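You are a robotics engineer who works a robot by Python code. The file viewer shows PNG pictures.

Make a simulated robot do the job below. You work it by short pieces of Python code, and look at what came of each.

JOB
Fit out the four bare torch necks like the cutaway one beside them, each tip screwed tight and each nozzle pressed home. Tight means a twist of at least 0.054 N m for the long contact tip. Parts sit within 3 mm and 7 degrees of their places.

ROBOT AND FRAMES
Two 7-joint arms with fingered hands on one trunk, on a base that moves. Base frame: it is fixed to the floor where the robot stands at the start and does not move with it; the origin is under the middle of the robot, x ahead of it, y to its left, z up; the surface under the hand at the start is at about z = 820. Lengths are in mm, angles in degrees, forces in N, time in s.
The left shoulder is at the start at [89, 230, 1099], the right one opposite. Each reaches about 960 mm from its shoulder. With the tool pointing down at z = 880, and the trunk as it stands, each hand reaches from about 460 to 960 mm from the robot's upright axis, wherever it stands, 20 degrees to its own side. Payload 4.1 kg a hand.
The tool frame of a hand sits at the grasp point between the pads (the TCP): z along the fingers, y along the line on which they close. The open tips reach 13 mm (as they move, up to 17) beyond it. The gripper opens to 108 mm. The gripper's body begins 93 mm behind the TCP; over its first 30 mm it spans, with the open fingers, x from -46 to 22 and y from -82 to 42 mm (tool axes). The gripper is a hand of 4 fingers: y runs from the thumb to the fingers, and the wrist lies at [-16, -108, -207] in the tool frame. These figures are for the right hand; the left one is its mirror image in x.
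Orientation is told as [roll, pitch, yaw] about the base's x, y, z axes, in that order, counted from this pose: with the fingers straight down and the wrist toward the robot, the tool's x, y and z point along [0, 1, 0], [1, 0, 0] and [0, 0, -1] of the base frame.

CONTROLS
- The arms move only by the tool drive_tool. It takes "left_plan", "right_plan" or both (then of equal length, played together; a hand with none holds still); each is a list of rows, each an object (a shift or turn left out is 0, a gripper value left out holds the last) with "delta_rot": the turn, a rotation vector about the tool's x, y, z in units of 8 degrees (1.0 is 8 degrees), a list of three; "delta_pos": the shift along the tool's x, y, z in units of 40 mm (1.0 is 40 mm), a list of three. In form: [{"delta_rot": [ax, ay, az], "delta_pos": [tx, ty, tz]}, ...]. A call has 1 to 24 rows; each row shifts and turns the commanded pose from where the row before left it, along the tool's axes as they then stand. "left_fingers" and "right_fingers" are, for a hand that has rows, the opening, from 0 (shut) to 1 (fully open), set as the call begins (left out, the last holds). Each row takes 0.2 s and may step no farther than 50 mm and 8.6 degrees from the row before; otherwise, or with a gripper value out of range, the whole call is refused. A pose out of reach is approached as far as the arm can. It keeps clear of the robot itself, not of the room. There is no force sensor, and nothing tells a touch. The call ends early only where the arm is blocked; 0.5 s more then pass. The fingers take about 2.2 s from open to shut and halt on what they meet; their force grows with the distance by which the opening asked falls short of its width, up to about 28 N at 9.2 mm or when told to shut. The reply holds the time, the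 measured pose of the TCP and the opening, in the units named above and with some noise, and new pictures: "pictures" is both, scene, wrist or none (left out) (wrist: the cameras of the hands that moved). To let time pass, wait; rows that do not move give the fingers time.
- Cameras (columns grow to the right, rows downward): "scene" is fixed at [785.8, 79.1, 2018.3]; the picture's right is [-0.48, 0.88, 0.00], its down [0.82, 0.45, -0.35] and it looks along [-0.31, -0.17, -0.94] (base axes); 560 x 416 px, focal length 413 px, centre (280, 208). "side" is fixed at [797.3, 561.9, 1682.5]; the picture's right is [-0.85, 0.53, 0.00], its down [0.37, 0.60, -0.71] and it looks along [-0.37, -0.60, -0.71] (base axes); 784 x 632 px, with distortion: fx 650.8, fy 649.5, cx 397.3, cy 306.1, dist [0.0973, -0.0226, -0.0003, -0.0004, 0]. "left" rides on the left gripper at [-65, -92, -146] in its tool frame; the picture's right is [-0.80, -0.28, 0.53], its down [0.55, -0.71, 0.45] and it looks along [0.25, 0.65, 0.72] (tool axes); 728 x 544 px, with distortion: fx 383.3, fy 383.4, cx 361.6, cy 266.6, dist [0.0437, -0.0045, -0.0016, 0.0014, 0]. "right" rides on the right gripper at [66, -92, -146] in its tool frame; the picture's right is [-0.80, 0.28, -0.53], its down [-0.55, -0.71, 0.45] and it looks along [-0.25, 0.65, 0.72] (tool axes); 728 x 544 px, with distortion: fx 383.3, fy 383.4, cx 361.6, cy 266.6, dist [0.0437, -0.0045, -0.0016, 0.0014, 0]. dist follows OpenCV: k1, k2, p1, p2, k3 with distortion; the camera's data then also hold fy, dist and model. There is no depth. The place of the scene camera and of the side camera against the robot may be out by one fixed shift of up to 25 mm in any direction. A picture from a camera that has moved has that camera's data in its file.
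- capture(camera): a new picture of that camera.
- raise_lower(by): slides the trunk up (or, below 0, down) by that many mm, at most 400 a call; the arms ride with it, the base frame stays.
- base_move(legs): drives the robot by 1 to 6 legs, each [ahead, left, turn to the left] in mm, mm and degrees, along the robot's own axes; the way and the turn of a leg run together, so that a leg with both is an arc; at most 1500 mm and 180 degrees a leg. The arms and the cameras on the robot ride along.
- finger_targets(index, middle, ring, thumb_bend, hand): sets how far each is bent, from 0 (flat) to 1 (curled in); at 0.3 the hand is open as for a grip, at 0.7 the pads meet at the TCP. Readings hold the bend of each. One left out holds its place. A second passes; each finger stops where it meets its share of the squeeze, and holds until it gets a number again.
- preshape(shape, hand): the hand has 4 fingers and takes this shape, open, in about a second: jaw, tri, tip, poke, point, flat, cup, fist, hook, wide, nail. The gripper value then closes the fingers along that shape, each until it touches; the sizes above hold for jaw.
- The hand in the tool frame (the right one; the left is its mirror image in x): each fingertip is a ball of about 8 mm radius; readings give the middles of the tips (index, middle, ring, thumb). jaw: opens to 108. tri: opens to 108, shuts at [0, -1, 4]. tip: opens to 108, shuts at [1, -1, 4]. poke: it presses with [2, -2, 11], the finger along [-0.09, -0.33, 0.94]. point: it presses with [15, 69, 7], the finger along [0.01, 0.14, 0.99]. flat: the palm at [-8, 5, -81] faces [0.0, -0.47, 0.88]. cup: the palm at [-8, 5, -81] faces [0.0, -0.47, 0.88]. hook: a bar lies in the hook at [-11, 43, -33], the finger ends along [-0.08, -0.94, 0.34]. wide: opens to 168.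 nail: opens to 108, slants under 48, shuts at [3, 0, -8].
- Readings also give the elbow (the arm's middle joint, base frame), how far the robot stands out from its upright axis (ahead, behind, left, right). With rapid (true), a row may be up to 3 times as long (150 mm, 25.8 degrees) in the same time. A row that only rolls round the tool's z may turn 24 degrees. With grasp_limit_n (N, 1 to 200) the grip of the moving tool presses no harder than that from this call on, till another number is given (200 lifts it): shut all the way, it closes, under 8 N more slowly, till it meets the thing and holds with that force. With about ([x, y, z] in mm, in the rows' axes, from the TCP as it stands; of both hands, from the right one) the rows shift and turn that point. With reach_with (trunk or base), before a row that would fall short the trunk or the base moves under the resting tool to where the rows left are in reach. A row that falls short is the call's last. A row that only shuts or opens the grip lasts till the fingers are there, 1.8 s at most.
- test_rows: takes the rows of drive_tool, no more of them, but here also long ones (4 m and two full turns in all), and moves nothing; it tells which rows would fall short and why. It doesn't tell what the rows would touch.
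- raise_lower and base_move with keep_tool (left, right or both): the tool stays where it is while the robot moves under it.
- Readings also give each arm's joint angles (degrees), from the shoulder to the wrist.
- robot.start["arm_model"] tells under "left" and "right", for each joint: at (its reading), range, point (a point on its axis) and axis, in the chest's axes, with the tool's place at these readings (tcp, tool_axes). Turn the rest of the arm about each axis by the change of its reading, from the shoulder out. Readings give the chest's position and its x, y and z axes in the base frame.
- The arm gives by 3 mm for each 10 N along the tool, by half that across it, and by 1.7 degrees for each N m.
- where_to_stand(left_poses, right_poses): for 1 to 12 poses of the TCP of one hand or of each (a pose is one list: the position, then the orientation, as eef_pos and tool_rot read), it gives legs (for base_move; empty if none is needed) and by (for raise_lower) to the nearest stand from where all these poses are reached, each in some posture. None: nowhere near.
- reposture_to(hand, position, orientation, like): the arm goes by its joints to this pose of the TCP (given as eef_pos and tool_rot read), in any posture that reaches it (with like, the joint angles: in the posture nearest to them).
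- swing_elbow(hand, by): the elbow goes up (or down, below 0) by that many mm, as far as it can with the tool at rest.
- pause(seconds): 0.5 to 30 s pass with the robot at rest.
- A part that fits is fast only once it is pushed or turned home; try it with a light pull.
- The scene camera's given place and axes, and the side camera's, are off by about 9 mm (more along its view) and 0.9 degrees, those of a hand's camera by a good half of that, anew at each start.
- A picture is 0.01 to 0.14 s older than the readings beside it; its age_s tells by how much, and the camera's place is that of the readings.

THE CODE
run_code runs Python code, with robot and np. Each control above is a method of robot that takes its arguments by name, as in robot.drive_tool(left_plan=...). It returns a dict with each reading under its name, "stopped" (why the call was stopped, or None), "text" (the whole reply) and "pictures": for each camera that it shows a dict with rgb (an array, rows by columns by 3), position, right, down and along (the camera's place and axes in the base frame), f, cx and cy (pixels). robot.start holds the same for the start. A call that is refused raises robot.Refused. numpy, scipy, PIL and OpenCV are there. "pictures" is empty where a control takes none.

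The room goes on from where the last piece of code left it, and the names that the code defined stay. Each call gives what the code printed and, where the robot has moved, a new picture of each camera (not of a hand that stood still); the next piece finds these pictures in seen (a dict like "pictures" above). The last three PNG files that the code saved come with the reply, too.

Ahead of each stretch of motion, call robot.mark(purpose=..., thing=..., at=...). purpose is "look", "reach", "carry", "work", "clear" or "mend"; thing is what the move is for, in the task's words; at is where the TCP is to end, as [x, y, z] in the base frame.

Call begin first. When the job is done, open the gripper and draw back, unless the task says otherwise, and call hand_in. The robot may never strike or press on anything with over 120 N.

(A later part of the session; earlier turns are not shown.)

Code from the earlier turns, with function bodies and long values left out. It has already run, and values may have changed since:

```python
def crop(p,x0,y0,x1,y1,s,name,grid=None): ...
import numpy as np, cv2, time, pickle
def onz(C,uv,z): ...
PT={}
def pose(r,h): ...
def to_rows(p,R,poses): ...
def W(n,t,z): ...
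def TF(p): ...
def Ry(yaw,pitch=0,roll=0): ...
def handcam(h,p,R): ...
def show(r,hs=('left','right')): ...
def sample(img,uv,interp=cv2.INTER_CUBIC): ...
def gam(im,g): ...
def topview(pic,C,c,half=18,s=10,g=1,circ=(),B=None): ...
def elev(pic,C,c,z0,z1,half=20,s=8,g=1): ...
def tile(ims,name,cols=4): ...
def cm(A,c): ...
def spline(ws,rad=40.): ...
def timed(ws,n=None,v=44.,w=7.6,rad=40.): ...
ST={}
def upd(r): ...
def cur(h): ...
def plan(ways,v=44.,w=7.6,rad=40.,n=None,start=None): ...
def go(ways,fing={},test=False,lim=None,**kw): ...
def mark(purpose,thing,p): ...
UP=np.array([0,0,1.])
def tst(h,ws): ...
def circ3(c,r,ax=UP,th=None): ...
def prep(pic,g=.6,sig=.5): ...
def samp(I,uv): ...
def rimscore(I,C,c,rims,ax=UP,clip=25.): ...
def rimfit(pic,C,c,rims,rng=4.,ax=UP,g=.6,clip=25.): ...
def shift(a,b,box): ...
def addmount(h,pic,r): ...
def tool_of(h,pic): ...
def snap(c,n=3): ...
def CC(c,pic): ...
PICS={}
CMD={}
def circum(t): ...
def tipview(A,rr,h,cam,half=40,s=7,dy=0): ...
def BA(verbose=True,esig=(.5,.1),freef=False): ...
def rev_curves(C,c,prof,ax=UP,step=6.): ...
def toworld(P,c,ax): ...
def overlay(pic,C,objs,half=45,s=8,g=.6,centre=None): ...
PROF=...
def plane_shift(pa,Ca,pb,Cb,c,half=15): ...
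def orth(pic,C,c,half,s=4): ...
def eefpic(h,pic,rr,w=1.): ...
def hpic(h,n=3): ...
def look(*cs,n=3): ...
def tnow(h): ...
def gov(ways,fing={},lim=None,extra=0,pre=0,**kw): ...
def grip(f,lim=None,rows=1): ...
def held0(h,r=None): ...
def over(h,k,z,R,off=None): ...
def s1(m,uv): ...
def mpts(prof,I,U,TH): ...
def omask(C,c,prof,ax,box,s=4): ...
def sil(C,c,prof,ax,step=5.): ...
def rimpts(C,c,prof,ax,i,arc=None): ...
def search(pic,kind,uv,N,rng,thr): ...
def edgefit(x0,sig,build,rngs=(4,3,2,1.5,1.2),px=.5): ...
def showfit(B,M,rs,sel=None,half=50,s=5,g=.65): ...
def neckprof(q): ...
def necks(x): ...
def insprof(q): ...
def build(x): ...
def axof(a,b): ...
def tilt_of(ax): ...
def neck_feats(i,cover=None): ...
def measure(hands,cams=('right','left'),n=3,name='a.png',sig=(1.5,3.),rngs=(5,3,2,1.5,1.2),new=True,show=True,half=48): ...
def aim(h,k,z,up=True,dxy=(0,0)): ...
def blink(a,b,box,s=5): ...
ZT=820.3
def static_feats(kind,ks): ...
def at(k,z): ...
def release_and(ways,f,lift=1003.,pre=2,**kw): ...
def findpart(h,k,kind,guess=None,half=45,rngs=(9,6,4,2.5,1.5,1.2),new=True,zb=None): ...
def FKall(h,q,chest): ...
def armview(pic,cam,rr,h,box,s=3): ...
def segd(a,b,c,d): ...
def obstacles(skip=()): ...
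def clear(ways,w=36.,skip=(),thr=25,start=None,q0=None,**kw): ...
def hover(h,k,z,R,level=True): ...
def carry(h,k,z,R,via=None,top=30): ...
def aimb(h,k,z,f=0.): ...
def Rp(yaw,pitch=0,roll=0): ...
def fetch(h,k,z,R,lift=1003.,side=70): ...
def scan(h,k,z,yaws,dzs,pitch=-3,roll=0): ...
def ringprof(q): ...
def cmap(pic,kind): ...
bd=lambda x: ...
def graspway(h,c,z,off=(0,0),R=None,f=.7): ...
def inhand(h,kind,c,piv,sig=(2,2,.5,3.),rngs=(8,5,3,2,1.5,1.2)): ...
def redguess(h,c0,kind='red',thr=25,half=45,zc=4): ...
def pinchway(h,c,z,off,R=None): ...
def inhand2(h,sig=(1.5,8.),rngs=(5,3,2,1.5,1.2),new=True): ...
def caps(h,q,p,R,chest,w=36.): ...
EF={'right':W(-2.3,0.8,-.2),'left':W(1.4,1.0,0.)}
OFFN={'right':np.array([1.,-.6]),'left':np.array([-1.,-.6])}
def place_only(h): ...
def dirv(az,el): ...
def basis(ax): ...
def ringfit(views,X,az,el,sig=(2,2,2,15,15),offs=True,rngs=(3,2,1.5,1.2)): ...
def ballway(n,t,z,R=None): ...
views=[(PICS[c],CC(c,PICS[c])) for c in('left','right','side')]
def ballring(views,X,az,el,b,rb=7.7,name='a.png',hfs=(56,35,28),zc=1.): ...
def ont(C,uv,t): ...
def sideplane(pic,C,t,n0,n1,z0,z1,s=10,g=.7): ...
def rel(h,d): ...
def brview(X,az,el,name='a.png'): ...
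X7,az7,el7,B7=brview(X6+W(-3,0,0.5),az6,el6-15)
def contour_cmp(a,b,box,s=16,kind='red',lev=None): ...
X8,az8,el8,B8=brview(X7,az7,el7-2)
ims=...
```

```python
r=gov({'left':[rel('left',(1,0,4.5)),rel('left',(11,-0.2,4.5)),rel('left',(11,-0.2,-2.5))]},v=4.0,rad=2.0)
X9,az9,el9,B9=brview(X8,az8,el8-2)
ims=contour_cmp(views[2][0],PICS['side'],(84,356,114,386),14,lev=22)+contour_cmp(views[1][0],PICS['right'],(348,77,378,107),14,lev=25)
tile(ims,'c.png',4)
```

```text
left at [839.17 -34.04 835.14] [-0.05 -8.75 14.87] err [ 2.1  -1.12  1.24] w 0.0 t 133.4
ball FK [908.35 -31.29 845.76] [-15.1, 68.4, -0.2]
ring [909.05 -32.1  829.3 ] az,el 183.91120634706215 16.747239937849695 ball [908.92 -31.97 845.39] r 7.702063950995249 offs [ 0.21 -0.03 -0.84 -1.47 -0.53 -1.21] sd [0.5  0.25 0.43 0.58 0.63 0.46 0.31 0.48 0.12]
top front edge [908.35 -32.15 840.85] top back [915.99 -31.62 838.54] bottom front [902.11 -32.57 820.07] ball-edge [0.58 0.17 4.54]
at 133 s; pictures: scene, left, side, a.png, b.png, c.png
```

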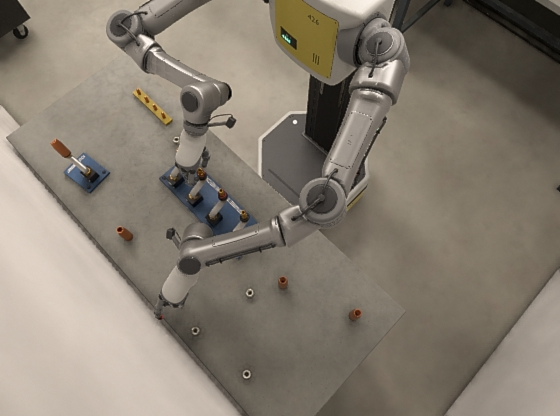

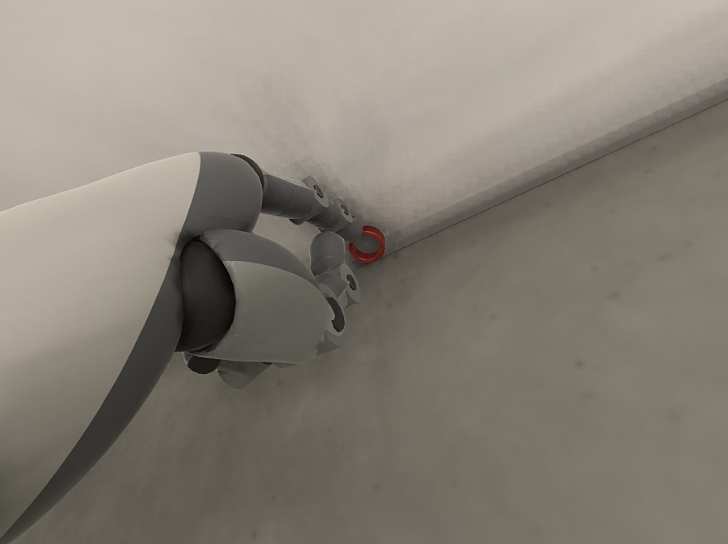

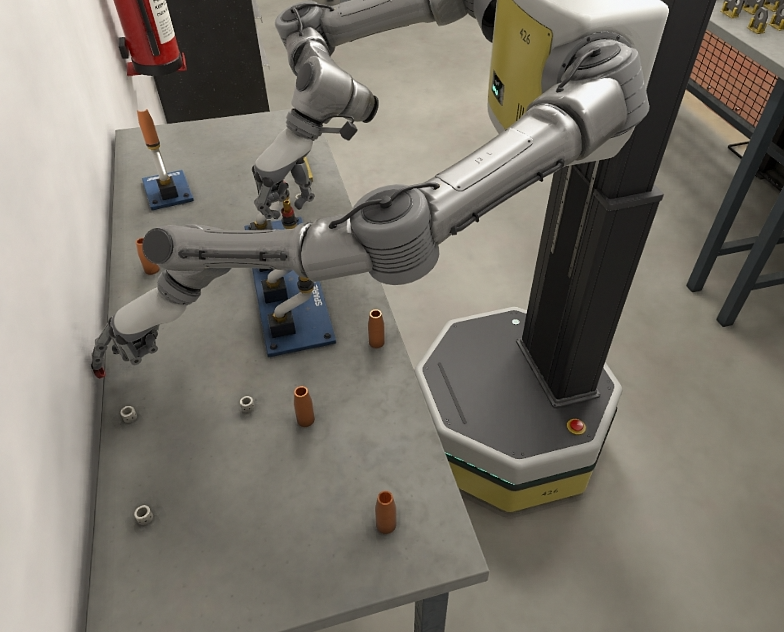

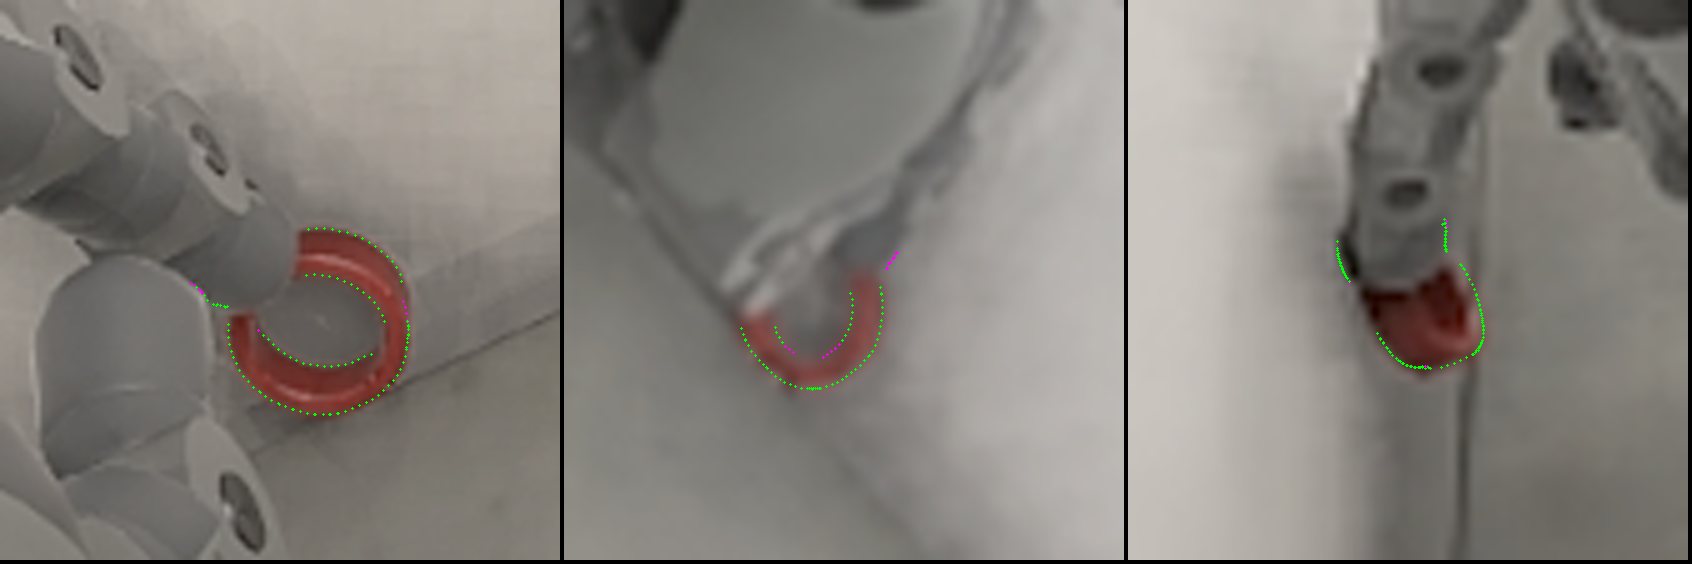

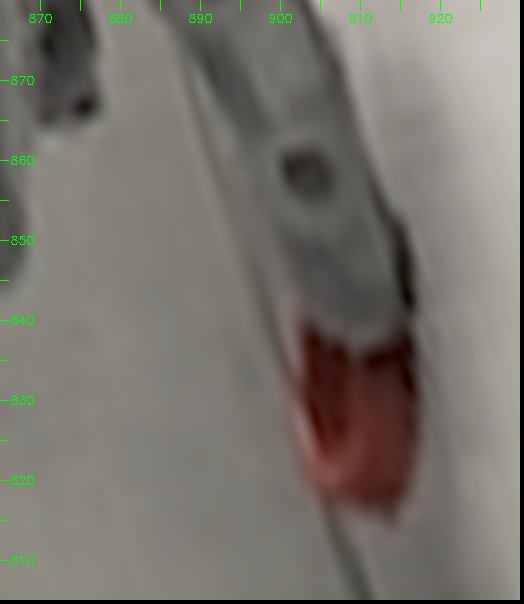

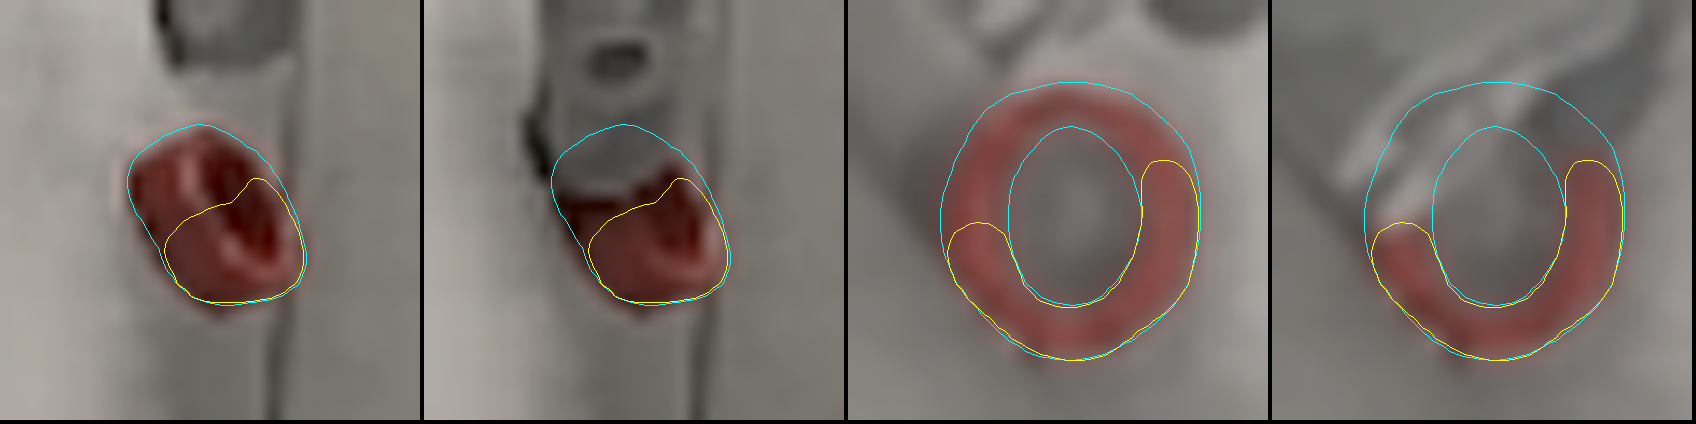

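```python
r=gov({'left':[rel('left',(-6,0,0))]},v=2.5)
X10,az10,el10,B10=brview(X9+W(-1.5,0,0.5),az9,el9-8)
ims=contour_cmp(views[2][0],PICS['side'],(84,356,114,386),14,lev=22)+contour_cmp(views[1][0],PICS['right'],(348,77,378,107),14,lev=25)
tile(ims,'c.png',4)
```

```text
left at [834.02 -34.67 836.89] [-0.17 -8.79 14.84] err [ 2.95 -1.75  2.99] w 103.7 t 134.6
ball FK [902.18 -32.65 847.49] [-15.5, 67.3, -0.2]
ring [908.34 -31.76 830.65] az,el 186.00951490793932 0.19539791387820316 ball [902.1  -33.11 846.88] r 7.5524309074004545 offs [ 0.13  0.01 -1.14 -0.29  0.64 -1.34] sd [0.49 0.25 0.41 0.59 0.58 0.48 0.31 0.42 0.18]
top front edge [904.4  -32.18 841.52] top back [912.36 -31.34 841.49] bottom front [904.33 -32.18 819.82] ball-edge [-2.3  -0.94  5.36]
at 135 s; pictures: scene, left, side, a.png, b.png, c.png
```

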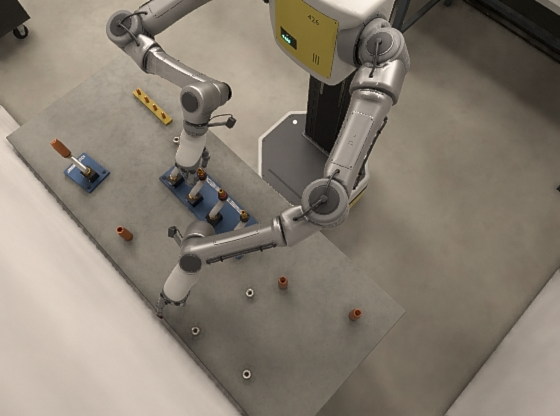

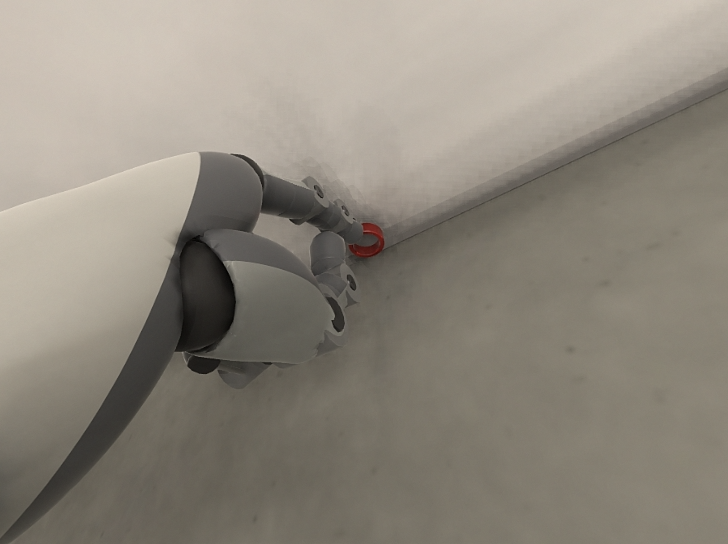

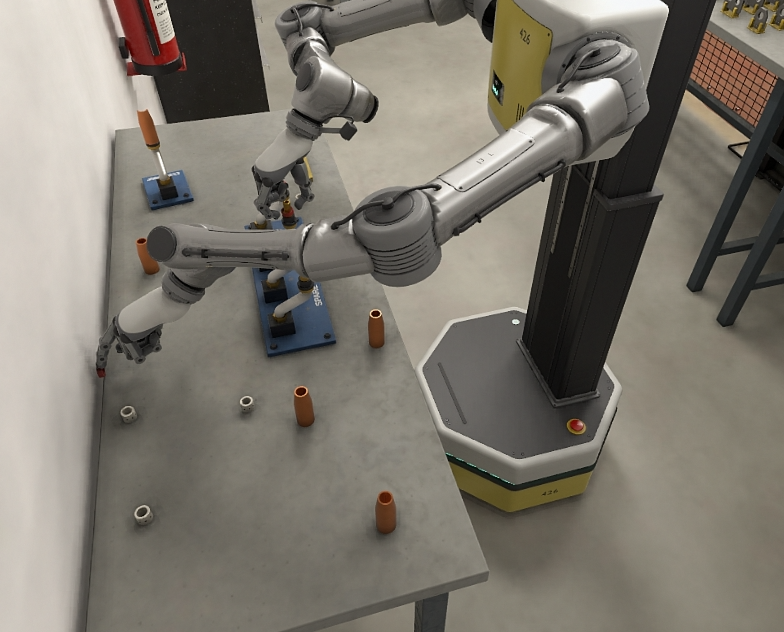

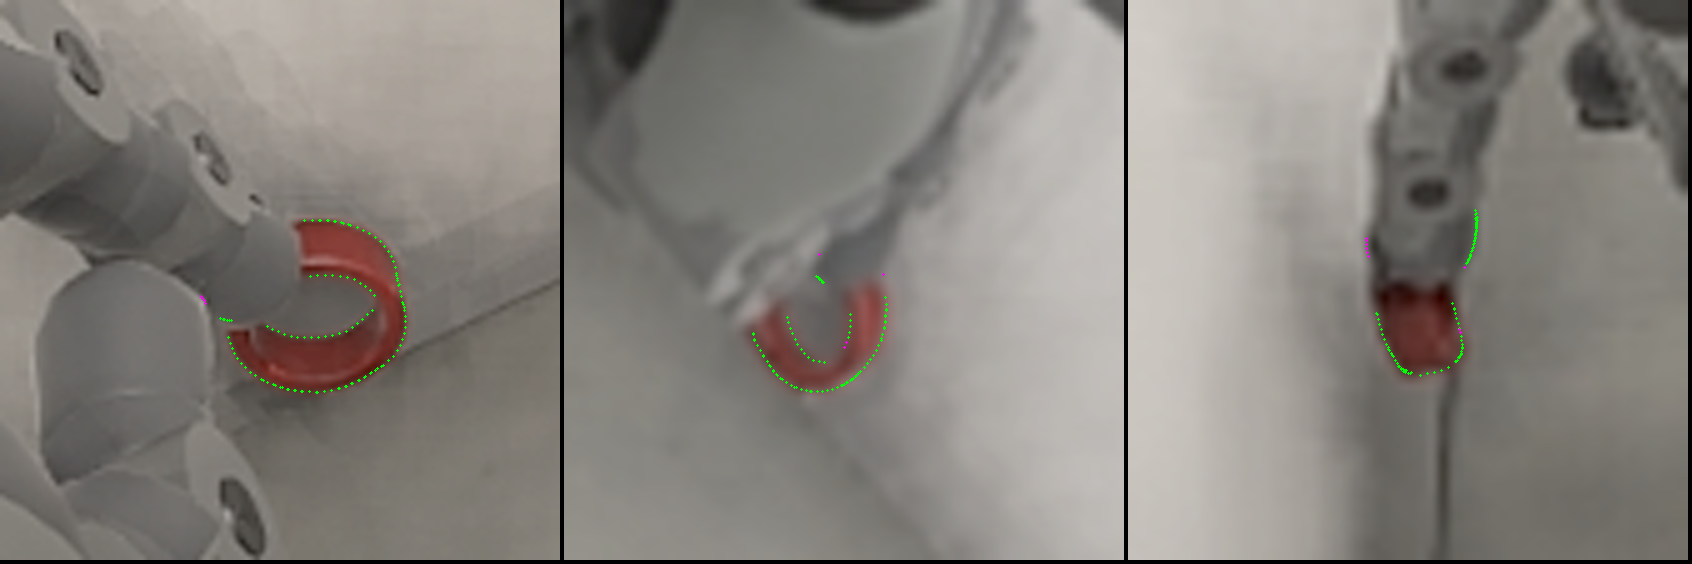

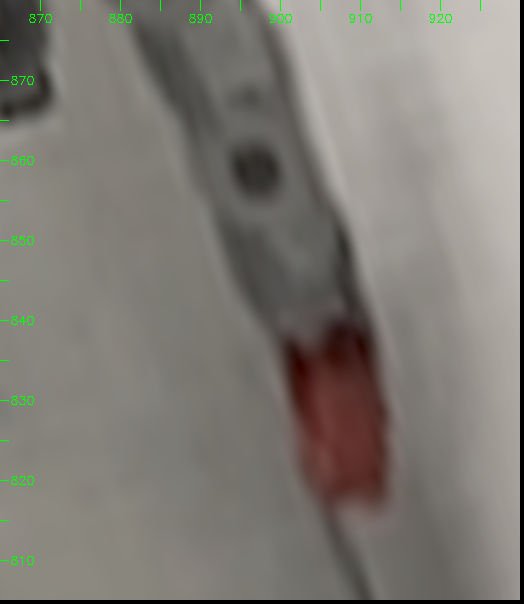

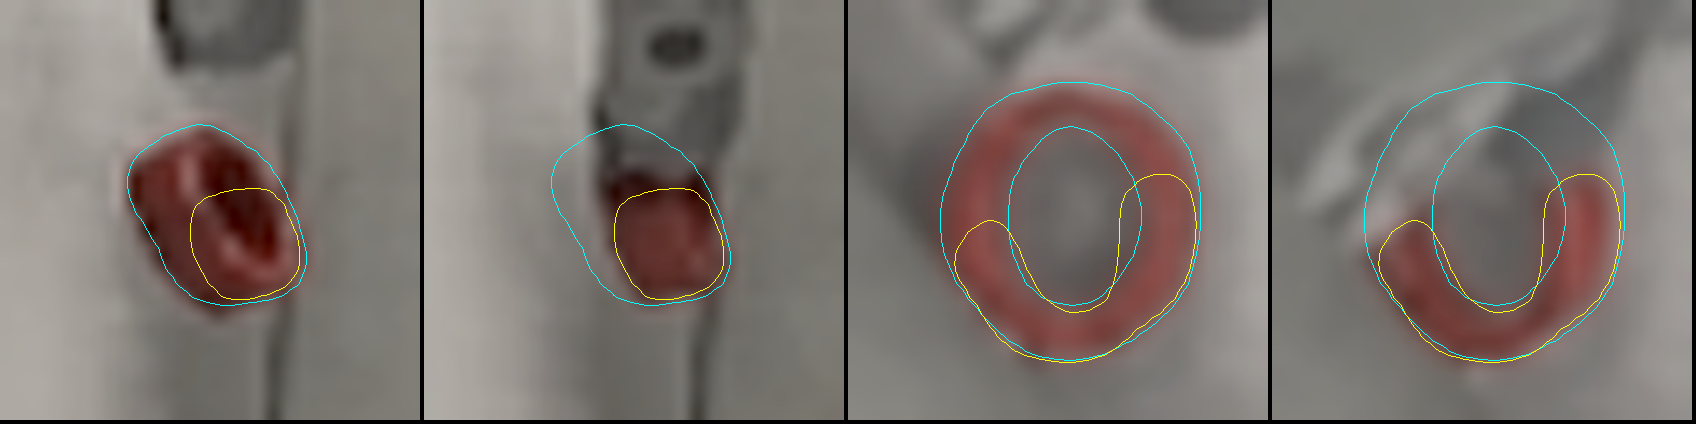

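```python
p0,Rr=CMD['left']
ps=[(p0+W(-11,-0.7,-0.5),Rr),(p0+W(-25,-1.5,-0.5),Rr)]
r=upd(robot.drive_tool(left_plan=to_rows(p0,Rr,ps))); CMD['left']=ps[-1]
print(r['stopped'],TF(np.array(r['left_eef_pos'])),r['left_fingertips'][0])
look('left','right','side',n=4)
tile([gam(crop(PICS['left'],300,170,440,310,4,None),.7),gam(crop(PICS['side'],75,340,131,396,10,None),.7),gam(crop(PICS['right'],320,55,400,135,7,None),.7)],'a.png',3)
```

```text
None [805.72 -34.87 833.2 ] [-15.5, 67.3, -0.2]
at 136 s; pictures: scene, left, side, a.png
```

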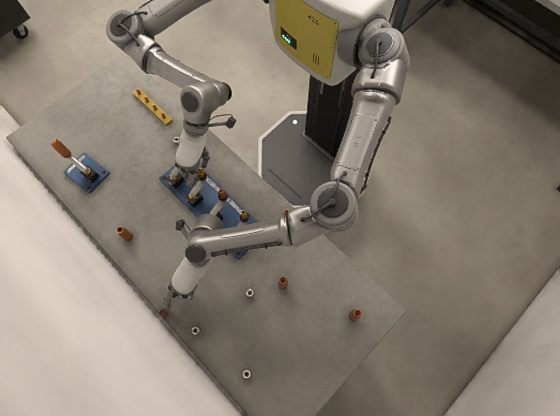

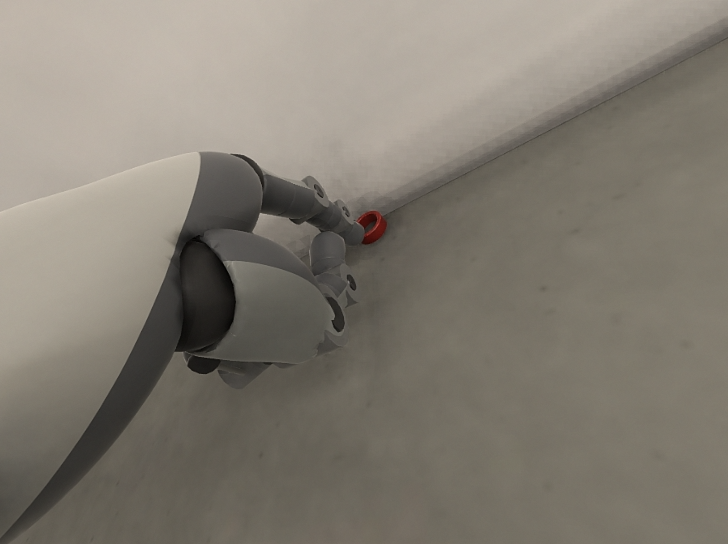

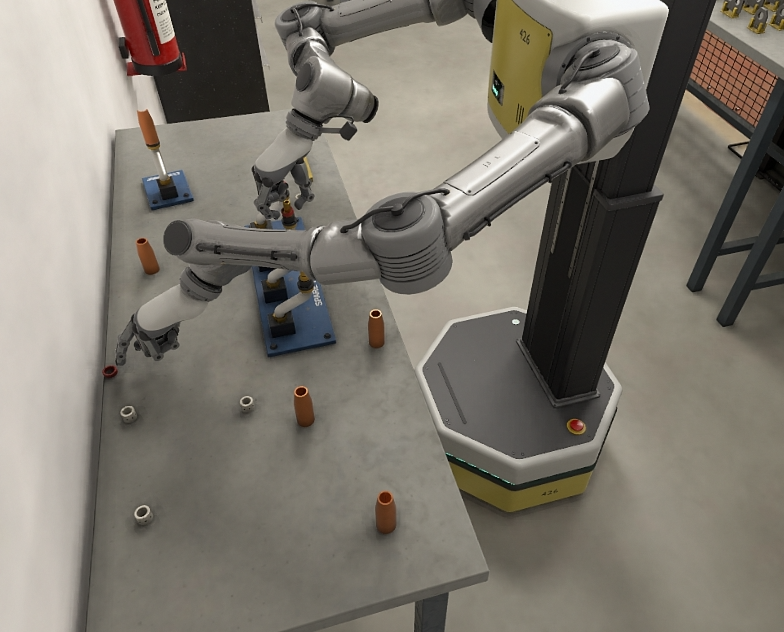

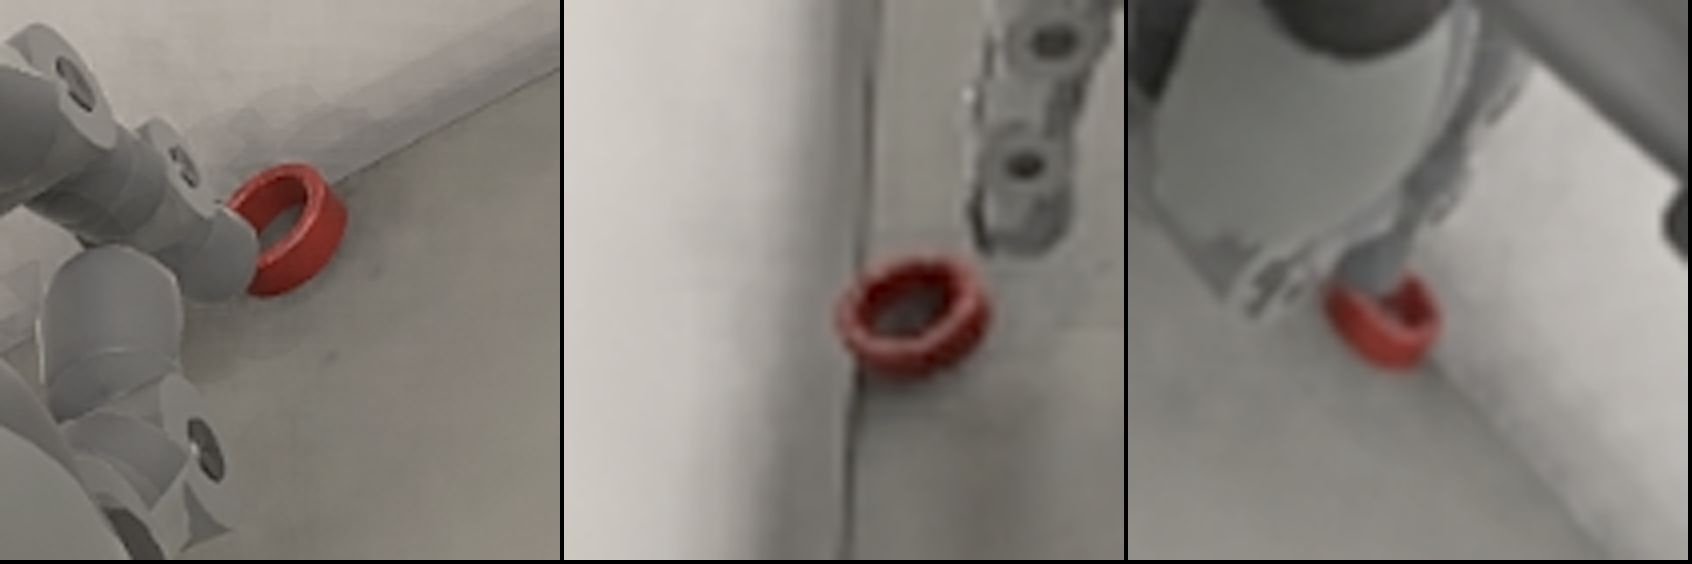

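```python
def flatring(views,c0,half=40):
    def bd(y):
        out=[]
        for j,(pic,C) in enumerate(views):
            C2=dict(C); C2['cx']=C['cx']+y[3+2*j]; C2['cy']=C['cy']+y[4+2*j]
            out.append((pic,C2,c0+y[:3],PROF['R'],UP,[('sil','red',4),('rim','unred',4,5,(0,60)),('rim','unred',4,0,(120,180))]))
        return out
    y,sd,M,rs=edgefit(np.zeros(3+2*len(views)),[4,4,.7]+[.3,.3]+[1.,1.]*(len(views)-1),bd,rngs=(8,5,3,2,1.5,1.2))
    print('ring base',TF(c0+y[:3]),'sd',sd[:3],'offs',y[3:],'inl',sum((np.abs(r)<.5).sum() for r in rs),'of',sum(len(r) for r in rs))
    tile(showfit(bd(y),M,rs,half=half,s=6),'a.png',3)
    return c0+y[:3]
vs=[(PICS[c],CC(c,PICS[c])) for c in('left','right','side')]
g=onz(vs[2][1],(109.9,371.6),ZT+4); print(TF(g))
RF=flatring(vs,g-4*UP)
p,R=tool_of('left',PICS['left']); BALL=np.array(ST['r']['left_fingertips'][0]); b=p+R@BALL; print('ball',TF(b),'ring-ball',TF(RF-b),'cmd ball',TF(CMD['left'][0]+CMD['left'][1]@BALL))
```

```text
[894.64 -33.32 824.3 ]
ring base [894.02 -32.94 819.69] sd [0.6  0.21 0.43] offs [ 0.07  0.1  -0.15 -1.57 -0.93 -1.32] inl 398 of 417
ball [874.11 -33.05 843.54] ring-ball [ 19.92   0.12 -23.85] cmd ball [874.43 -32.15 842.97]
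at 136 s; pictures: a.png
```

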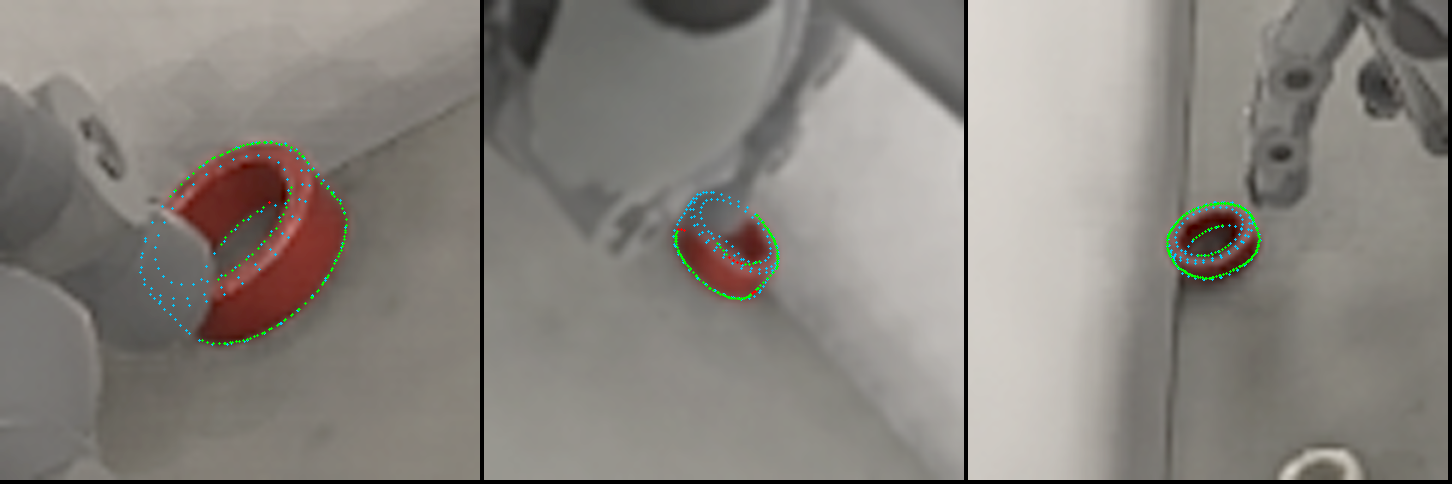

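```python
mark('mend','red ring that fell by the wall',CMD['left'][0]+W(17.5-85,0,-12.5))
clear({'left':[rel('left',(17.5,0,0)),rel('left',(17.5,0,-12.5)),rel('left',(17.5-85,0,-12.5))]},v=20,rad=3)
r=gov({'left':[rel('left',(17.5,0,0)),rel('left',(17.5,0,-12.5))]},v=7,rad=5)
look('left','right','side',n=4)
vs=[(PICS[c],CC(c,PICS[c])) for c in('left','right','side')]
RF=flatring(vs,RF)
p,R=tool_of('left',PICS['left']); BALL=np.array(ST['r']['left_fingertips'][0]); b=p+R@BALL; print('ball',TF(b),'ring-ball',TF(RF-b),BALL)
```

```text
8 rows; end q {'left': [68.0, 47.0, -77.0, 84.0, -145.0, 62.0, -98.0]} near: {('left', 'wrist', 'N4'): (10, 7), ('left', 'flange', 'N4'): (17, 7)}
left at [824.42 -35.71 819.25] [ 0.13 -8.28 14.79] err [ 0.85 -1.29 -1.65] w 0.0 t 137.0
ring base [892.98 -33.7  819.17] sd [0.59 0.21 0.44] offs [ 0.13  0.06 -0.67 -2.26 -0.82 -1.22] inl 266 of 287
ball [893.72 -32.41 828.68] ring-ball [-0.74 -1.3  -9.51] [-14.5  68.5   0.4]
at 137 s; pictures: scene, left, side, a.png
```

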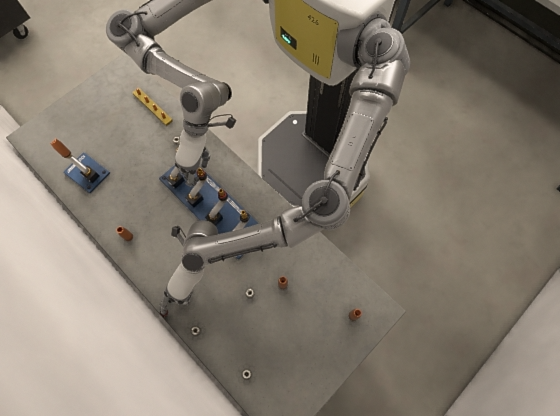

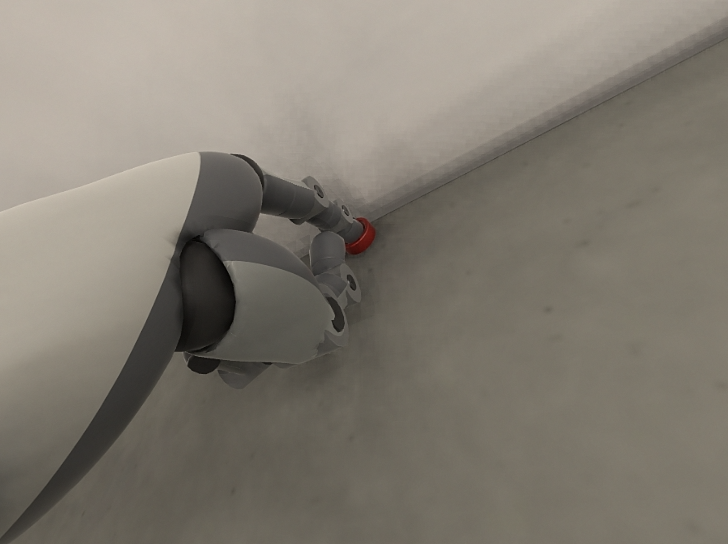

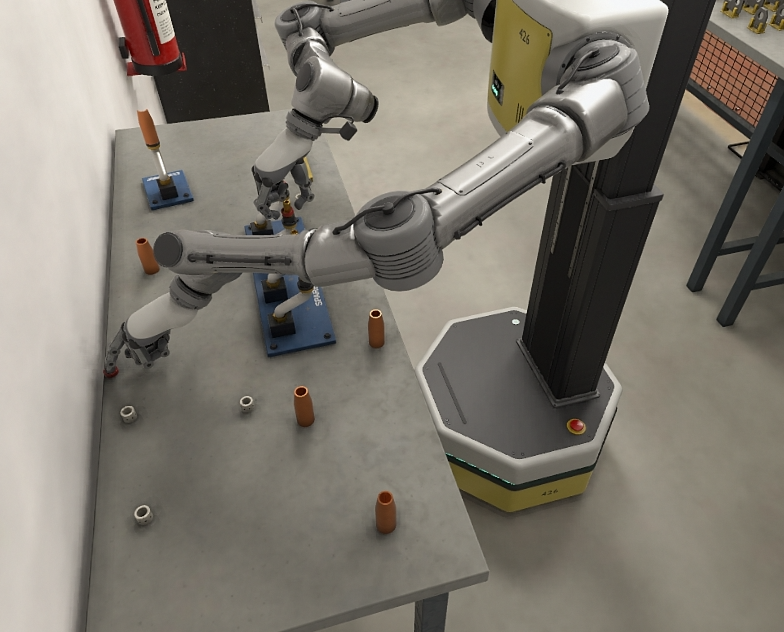

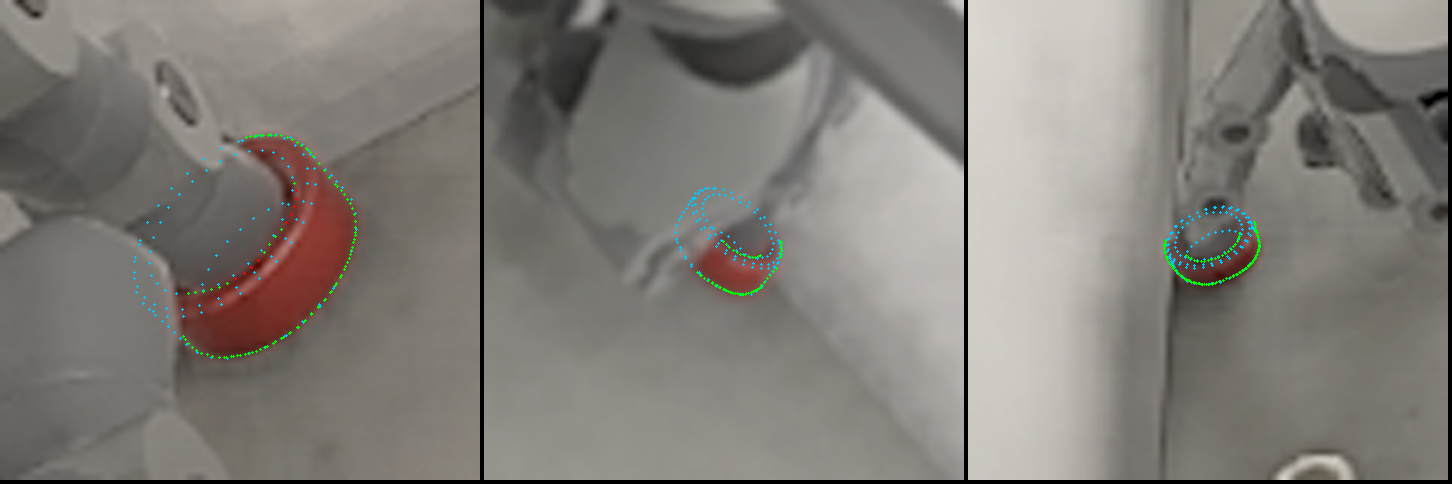

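```python
ws=[rel('left',(-62,0,0.8))]
clear({'left':ws},v=14)
mark('mend','red ring that fell by the wall',ws[-1][0])
r=gov({'left':ws},v=14)
ws=[rel('left',(-1,0,14)),rel('left',(-1,0,30))]
r=gov({'left':ws},v=14,rad=5)
look('left','right','side',n=4)
vs=[(PICS[c],CC(c,PICS[c])) for c in('left','right','side')]
RF=flatring(vs,RF+W(-61,1,0.5))
print(OFFN,EF)
import dis
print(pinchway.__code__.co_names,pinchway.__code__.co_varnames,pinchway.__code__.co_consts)
print(TF(pinchway('left',RF,830.,(0,0))[0]))
```

```text
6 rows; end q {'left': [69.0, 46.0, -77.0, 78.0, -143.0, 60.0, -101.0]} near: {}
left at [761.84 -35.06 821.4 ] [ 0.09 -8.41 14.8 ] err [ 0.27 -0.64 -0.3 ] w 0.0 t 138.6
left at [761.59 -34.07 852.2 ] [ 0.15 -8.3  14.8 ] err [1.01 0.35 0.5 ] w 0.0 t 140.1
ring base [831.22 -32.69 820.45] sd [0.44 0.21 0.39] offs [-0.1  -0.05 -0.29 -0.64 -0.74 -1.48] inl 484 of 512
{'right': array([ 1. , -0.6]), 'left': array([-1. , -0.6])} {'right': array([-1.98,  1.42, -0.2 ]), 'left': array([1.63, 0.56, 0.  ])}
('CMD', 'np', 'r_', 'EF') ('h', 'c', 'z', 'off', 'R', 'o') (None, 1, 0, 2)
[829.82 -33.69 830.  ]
at 140 s; pictures: scene, left, side, a.png
```

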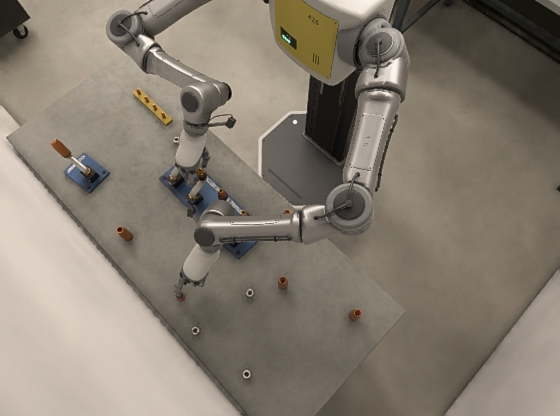

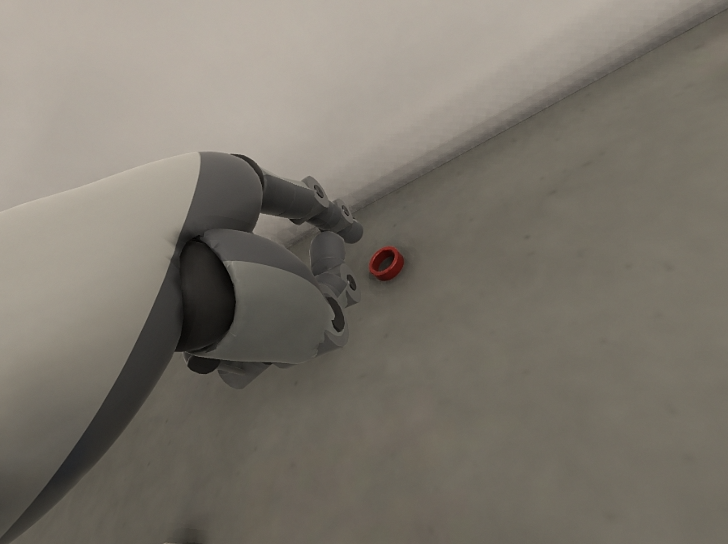

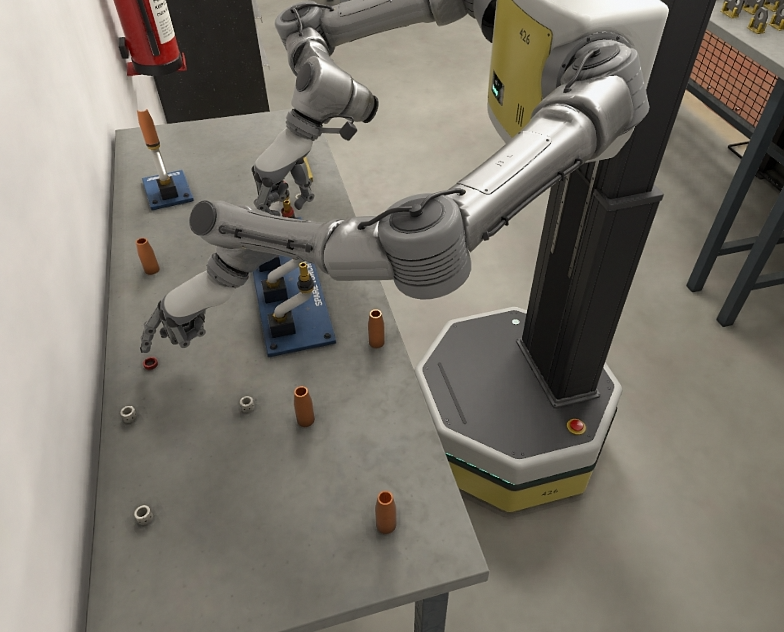

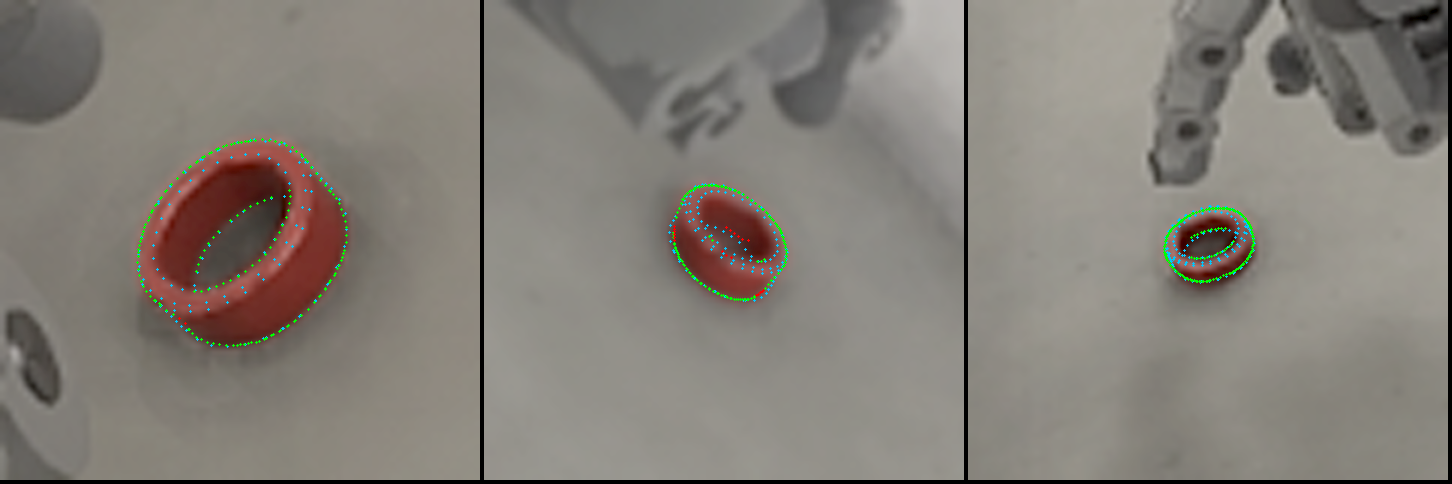

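```python
PT['R4b']=RF+UP*7.2
EF['left']=W(1.0,0,0)
RL=Ry(12)
wh=pinchway('left',RF,838.,OFFN['left'],RL); wd=pinchway('left',RF,821.5,OFFN['left'],RL)
ws=[(wh[0]+W(-10,0,16),RL),wh]
clear({'left':ws+[wd]},v=25)
t=robot.test_rows(**plan({'left':ws+[wd]},start=CMD,v=25)); print(t['text'])
```

```text
6 rows; end q {'left': [70.0, 36.0, -73.0, 49.0, -124.0, 50.0, -130.0]} near: {('left', 'idx1', 'wall'): (20, 5), ('left', 'idx2', 'wall'): (22, 5), ('left', 'mid1', 'wall'): (22, 4), ('left', 'mid2', 'wall'): (24, 4), ('left', 'ring1', 'table'): (23, 5)}
every row is in reach
left fingertips at the last pose, as now bent (base frame): [[855.0, -287.0, 823.0], [781.0, -256.0, 881.0], [780.0, -239.0, 890.0], [823.0, -280.0, 852.0]]
at 140 s; pictures: scene, side
```

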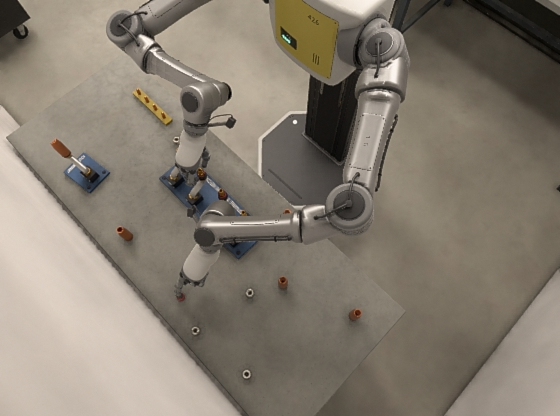

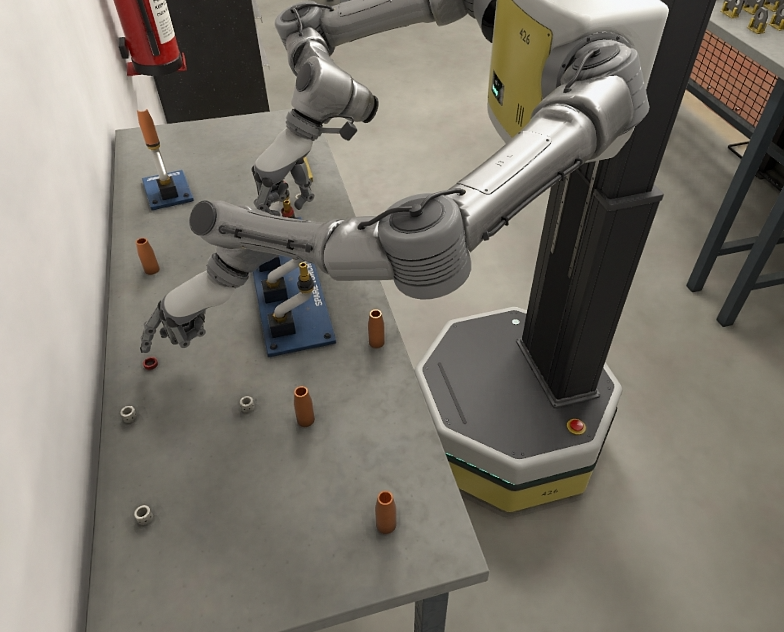

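```python
mark('reach','red ring',wd[0])
r=upd(robot.preshape(shape='nail',hand='left')); print(r['left_fingertips'],TF(np.array(r['left_eef_pos'])))
r=gov({'left':ws},fing={'left':0.3},v=18)
print(r['left_fingertips'])
look('left','right','side',n=4)
vs=[(PICS[c],CC(c,PICS[c])) for c in('left','right','side')]
RF=flatring(vs,RF)
p,R=tool_of('left',PICS['left']); print('ring in tool',R.T@(RF-p),'tool-cmd',TF(p-CMD['left'][0]))
```

```text
[[-1.0, 61.5, 2.8], [8.5, -4.5, -51.4], [27.5, -8.7, -61.0], [6.4, -55.0, 3.9]] [761.37 -33.69 851.8 ]
left at [831.74 -32.95 838.95] [ 0.18 -0.43 12.08] err [ 1.15 -1.37  0.95] w 37.8 t 142.7
[[-1.2, 24.0, -7.6], [8.4, -4.1, -50.6], [27.2, -7.7, -60.1], [1.6, -30.3, -8.9]]
ring base [831.26 -34.06 820.52] sd [0.23 0.19 0.34] offs [ 0.03 -0.03 -1.21 -1.44 -0.57 -0.74] inl 389 of 406
ring in tool [-1.04 -0.84 18.43] tool-cmd [ 1.15 -1.37  0.95]
at 143 s; pictures: scene, left, side, a.png
```

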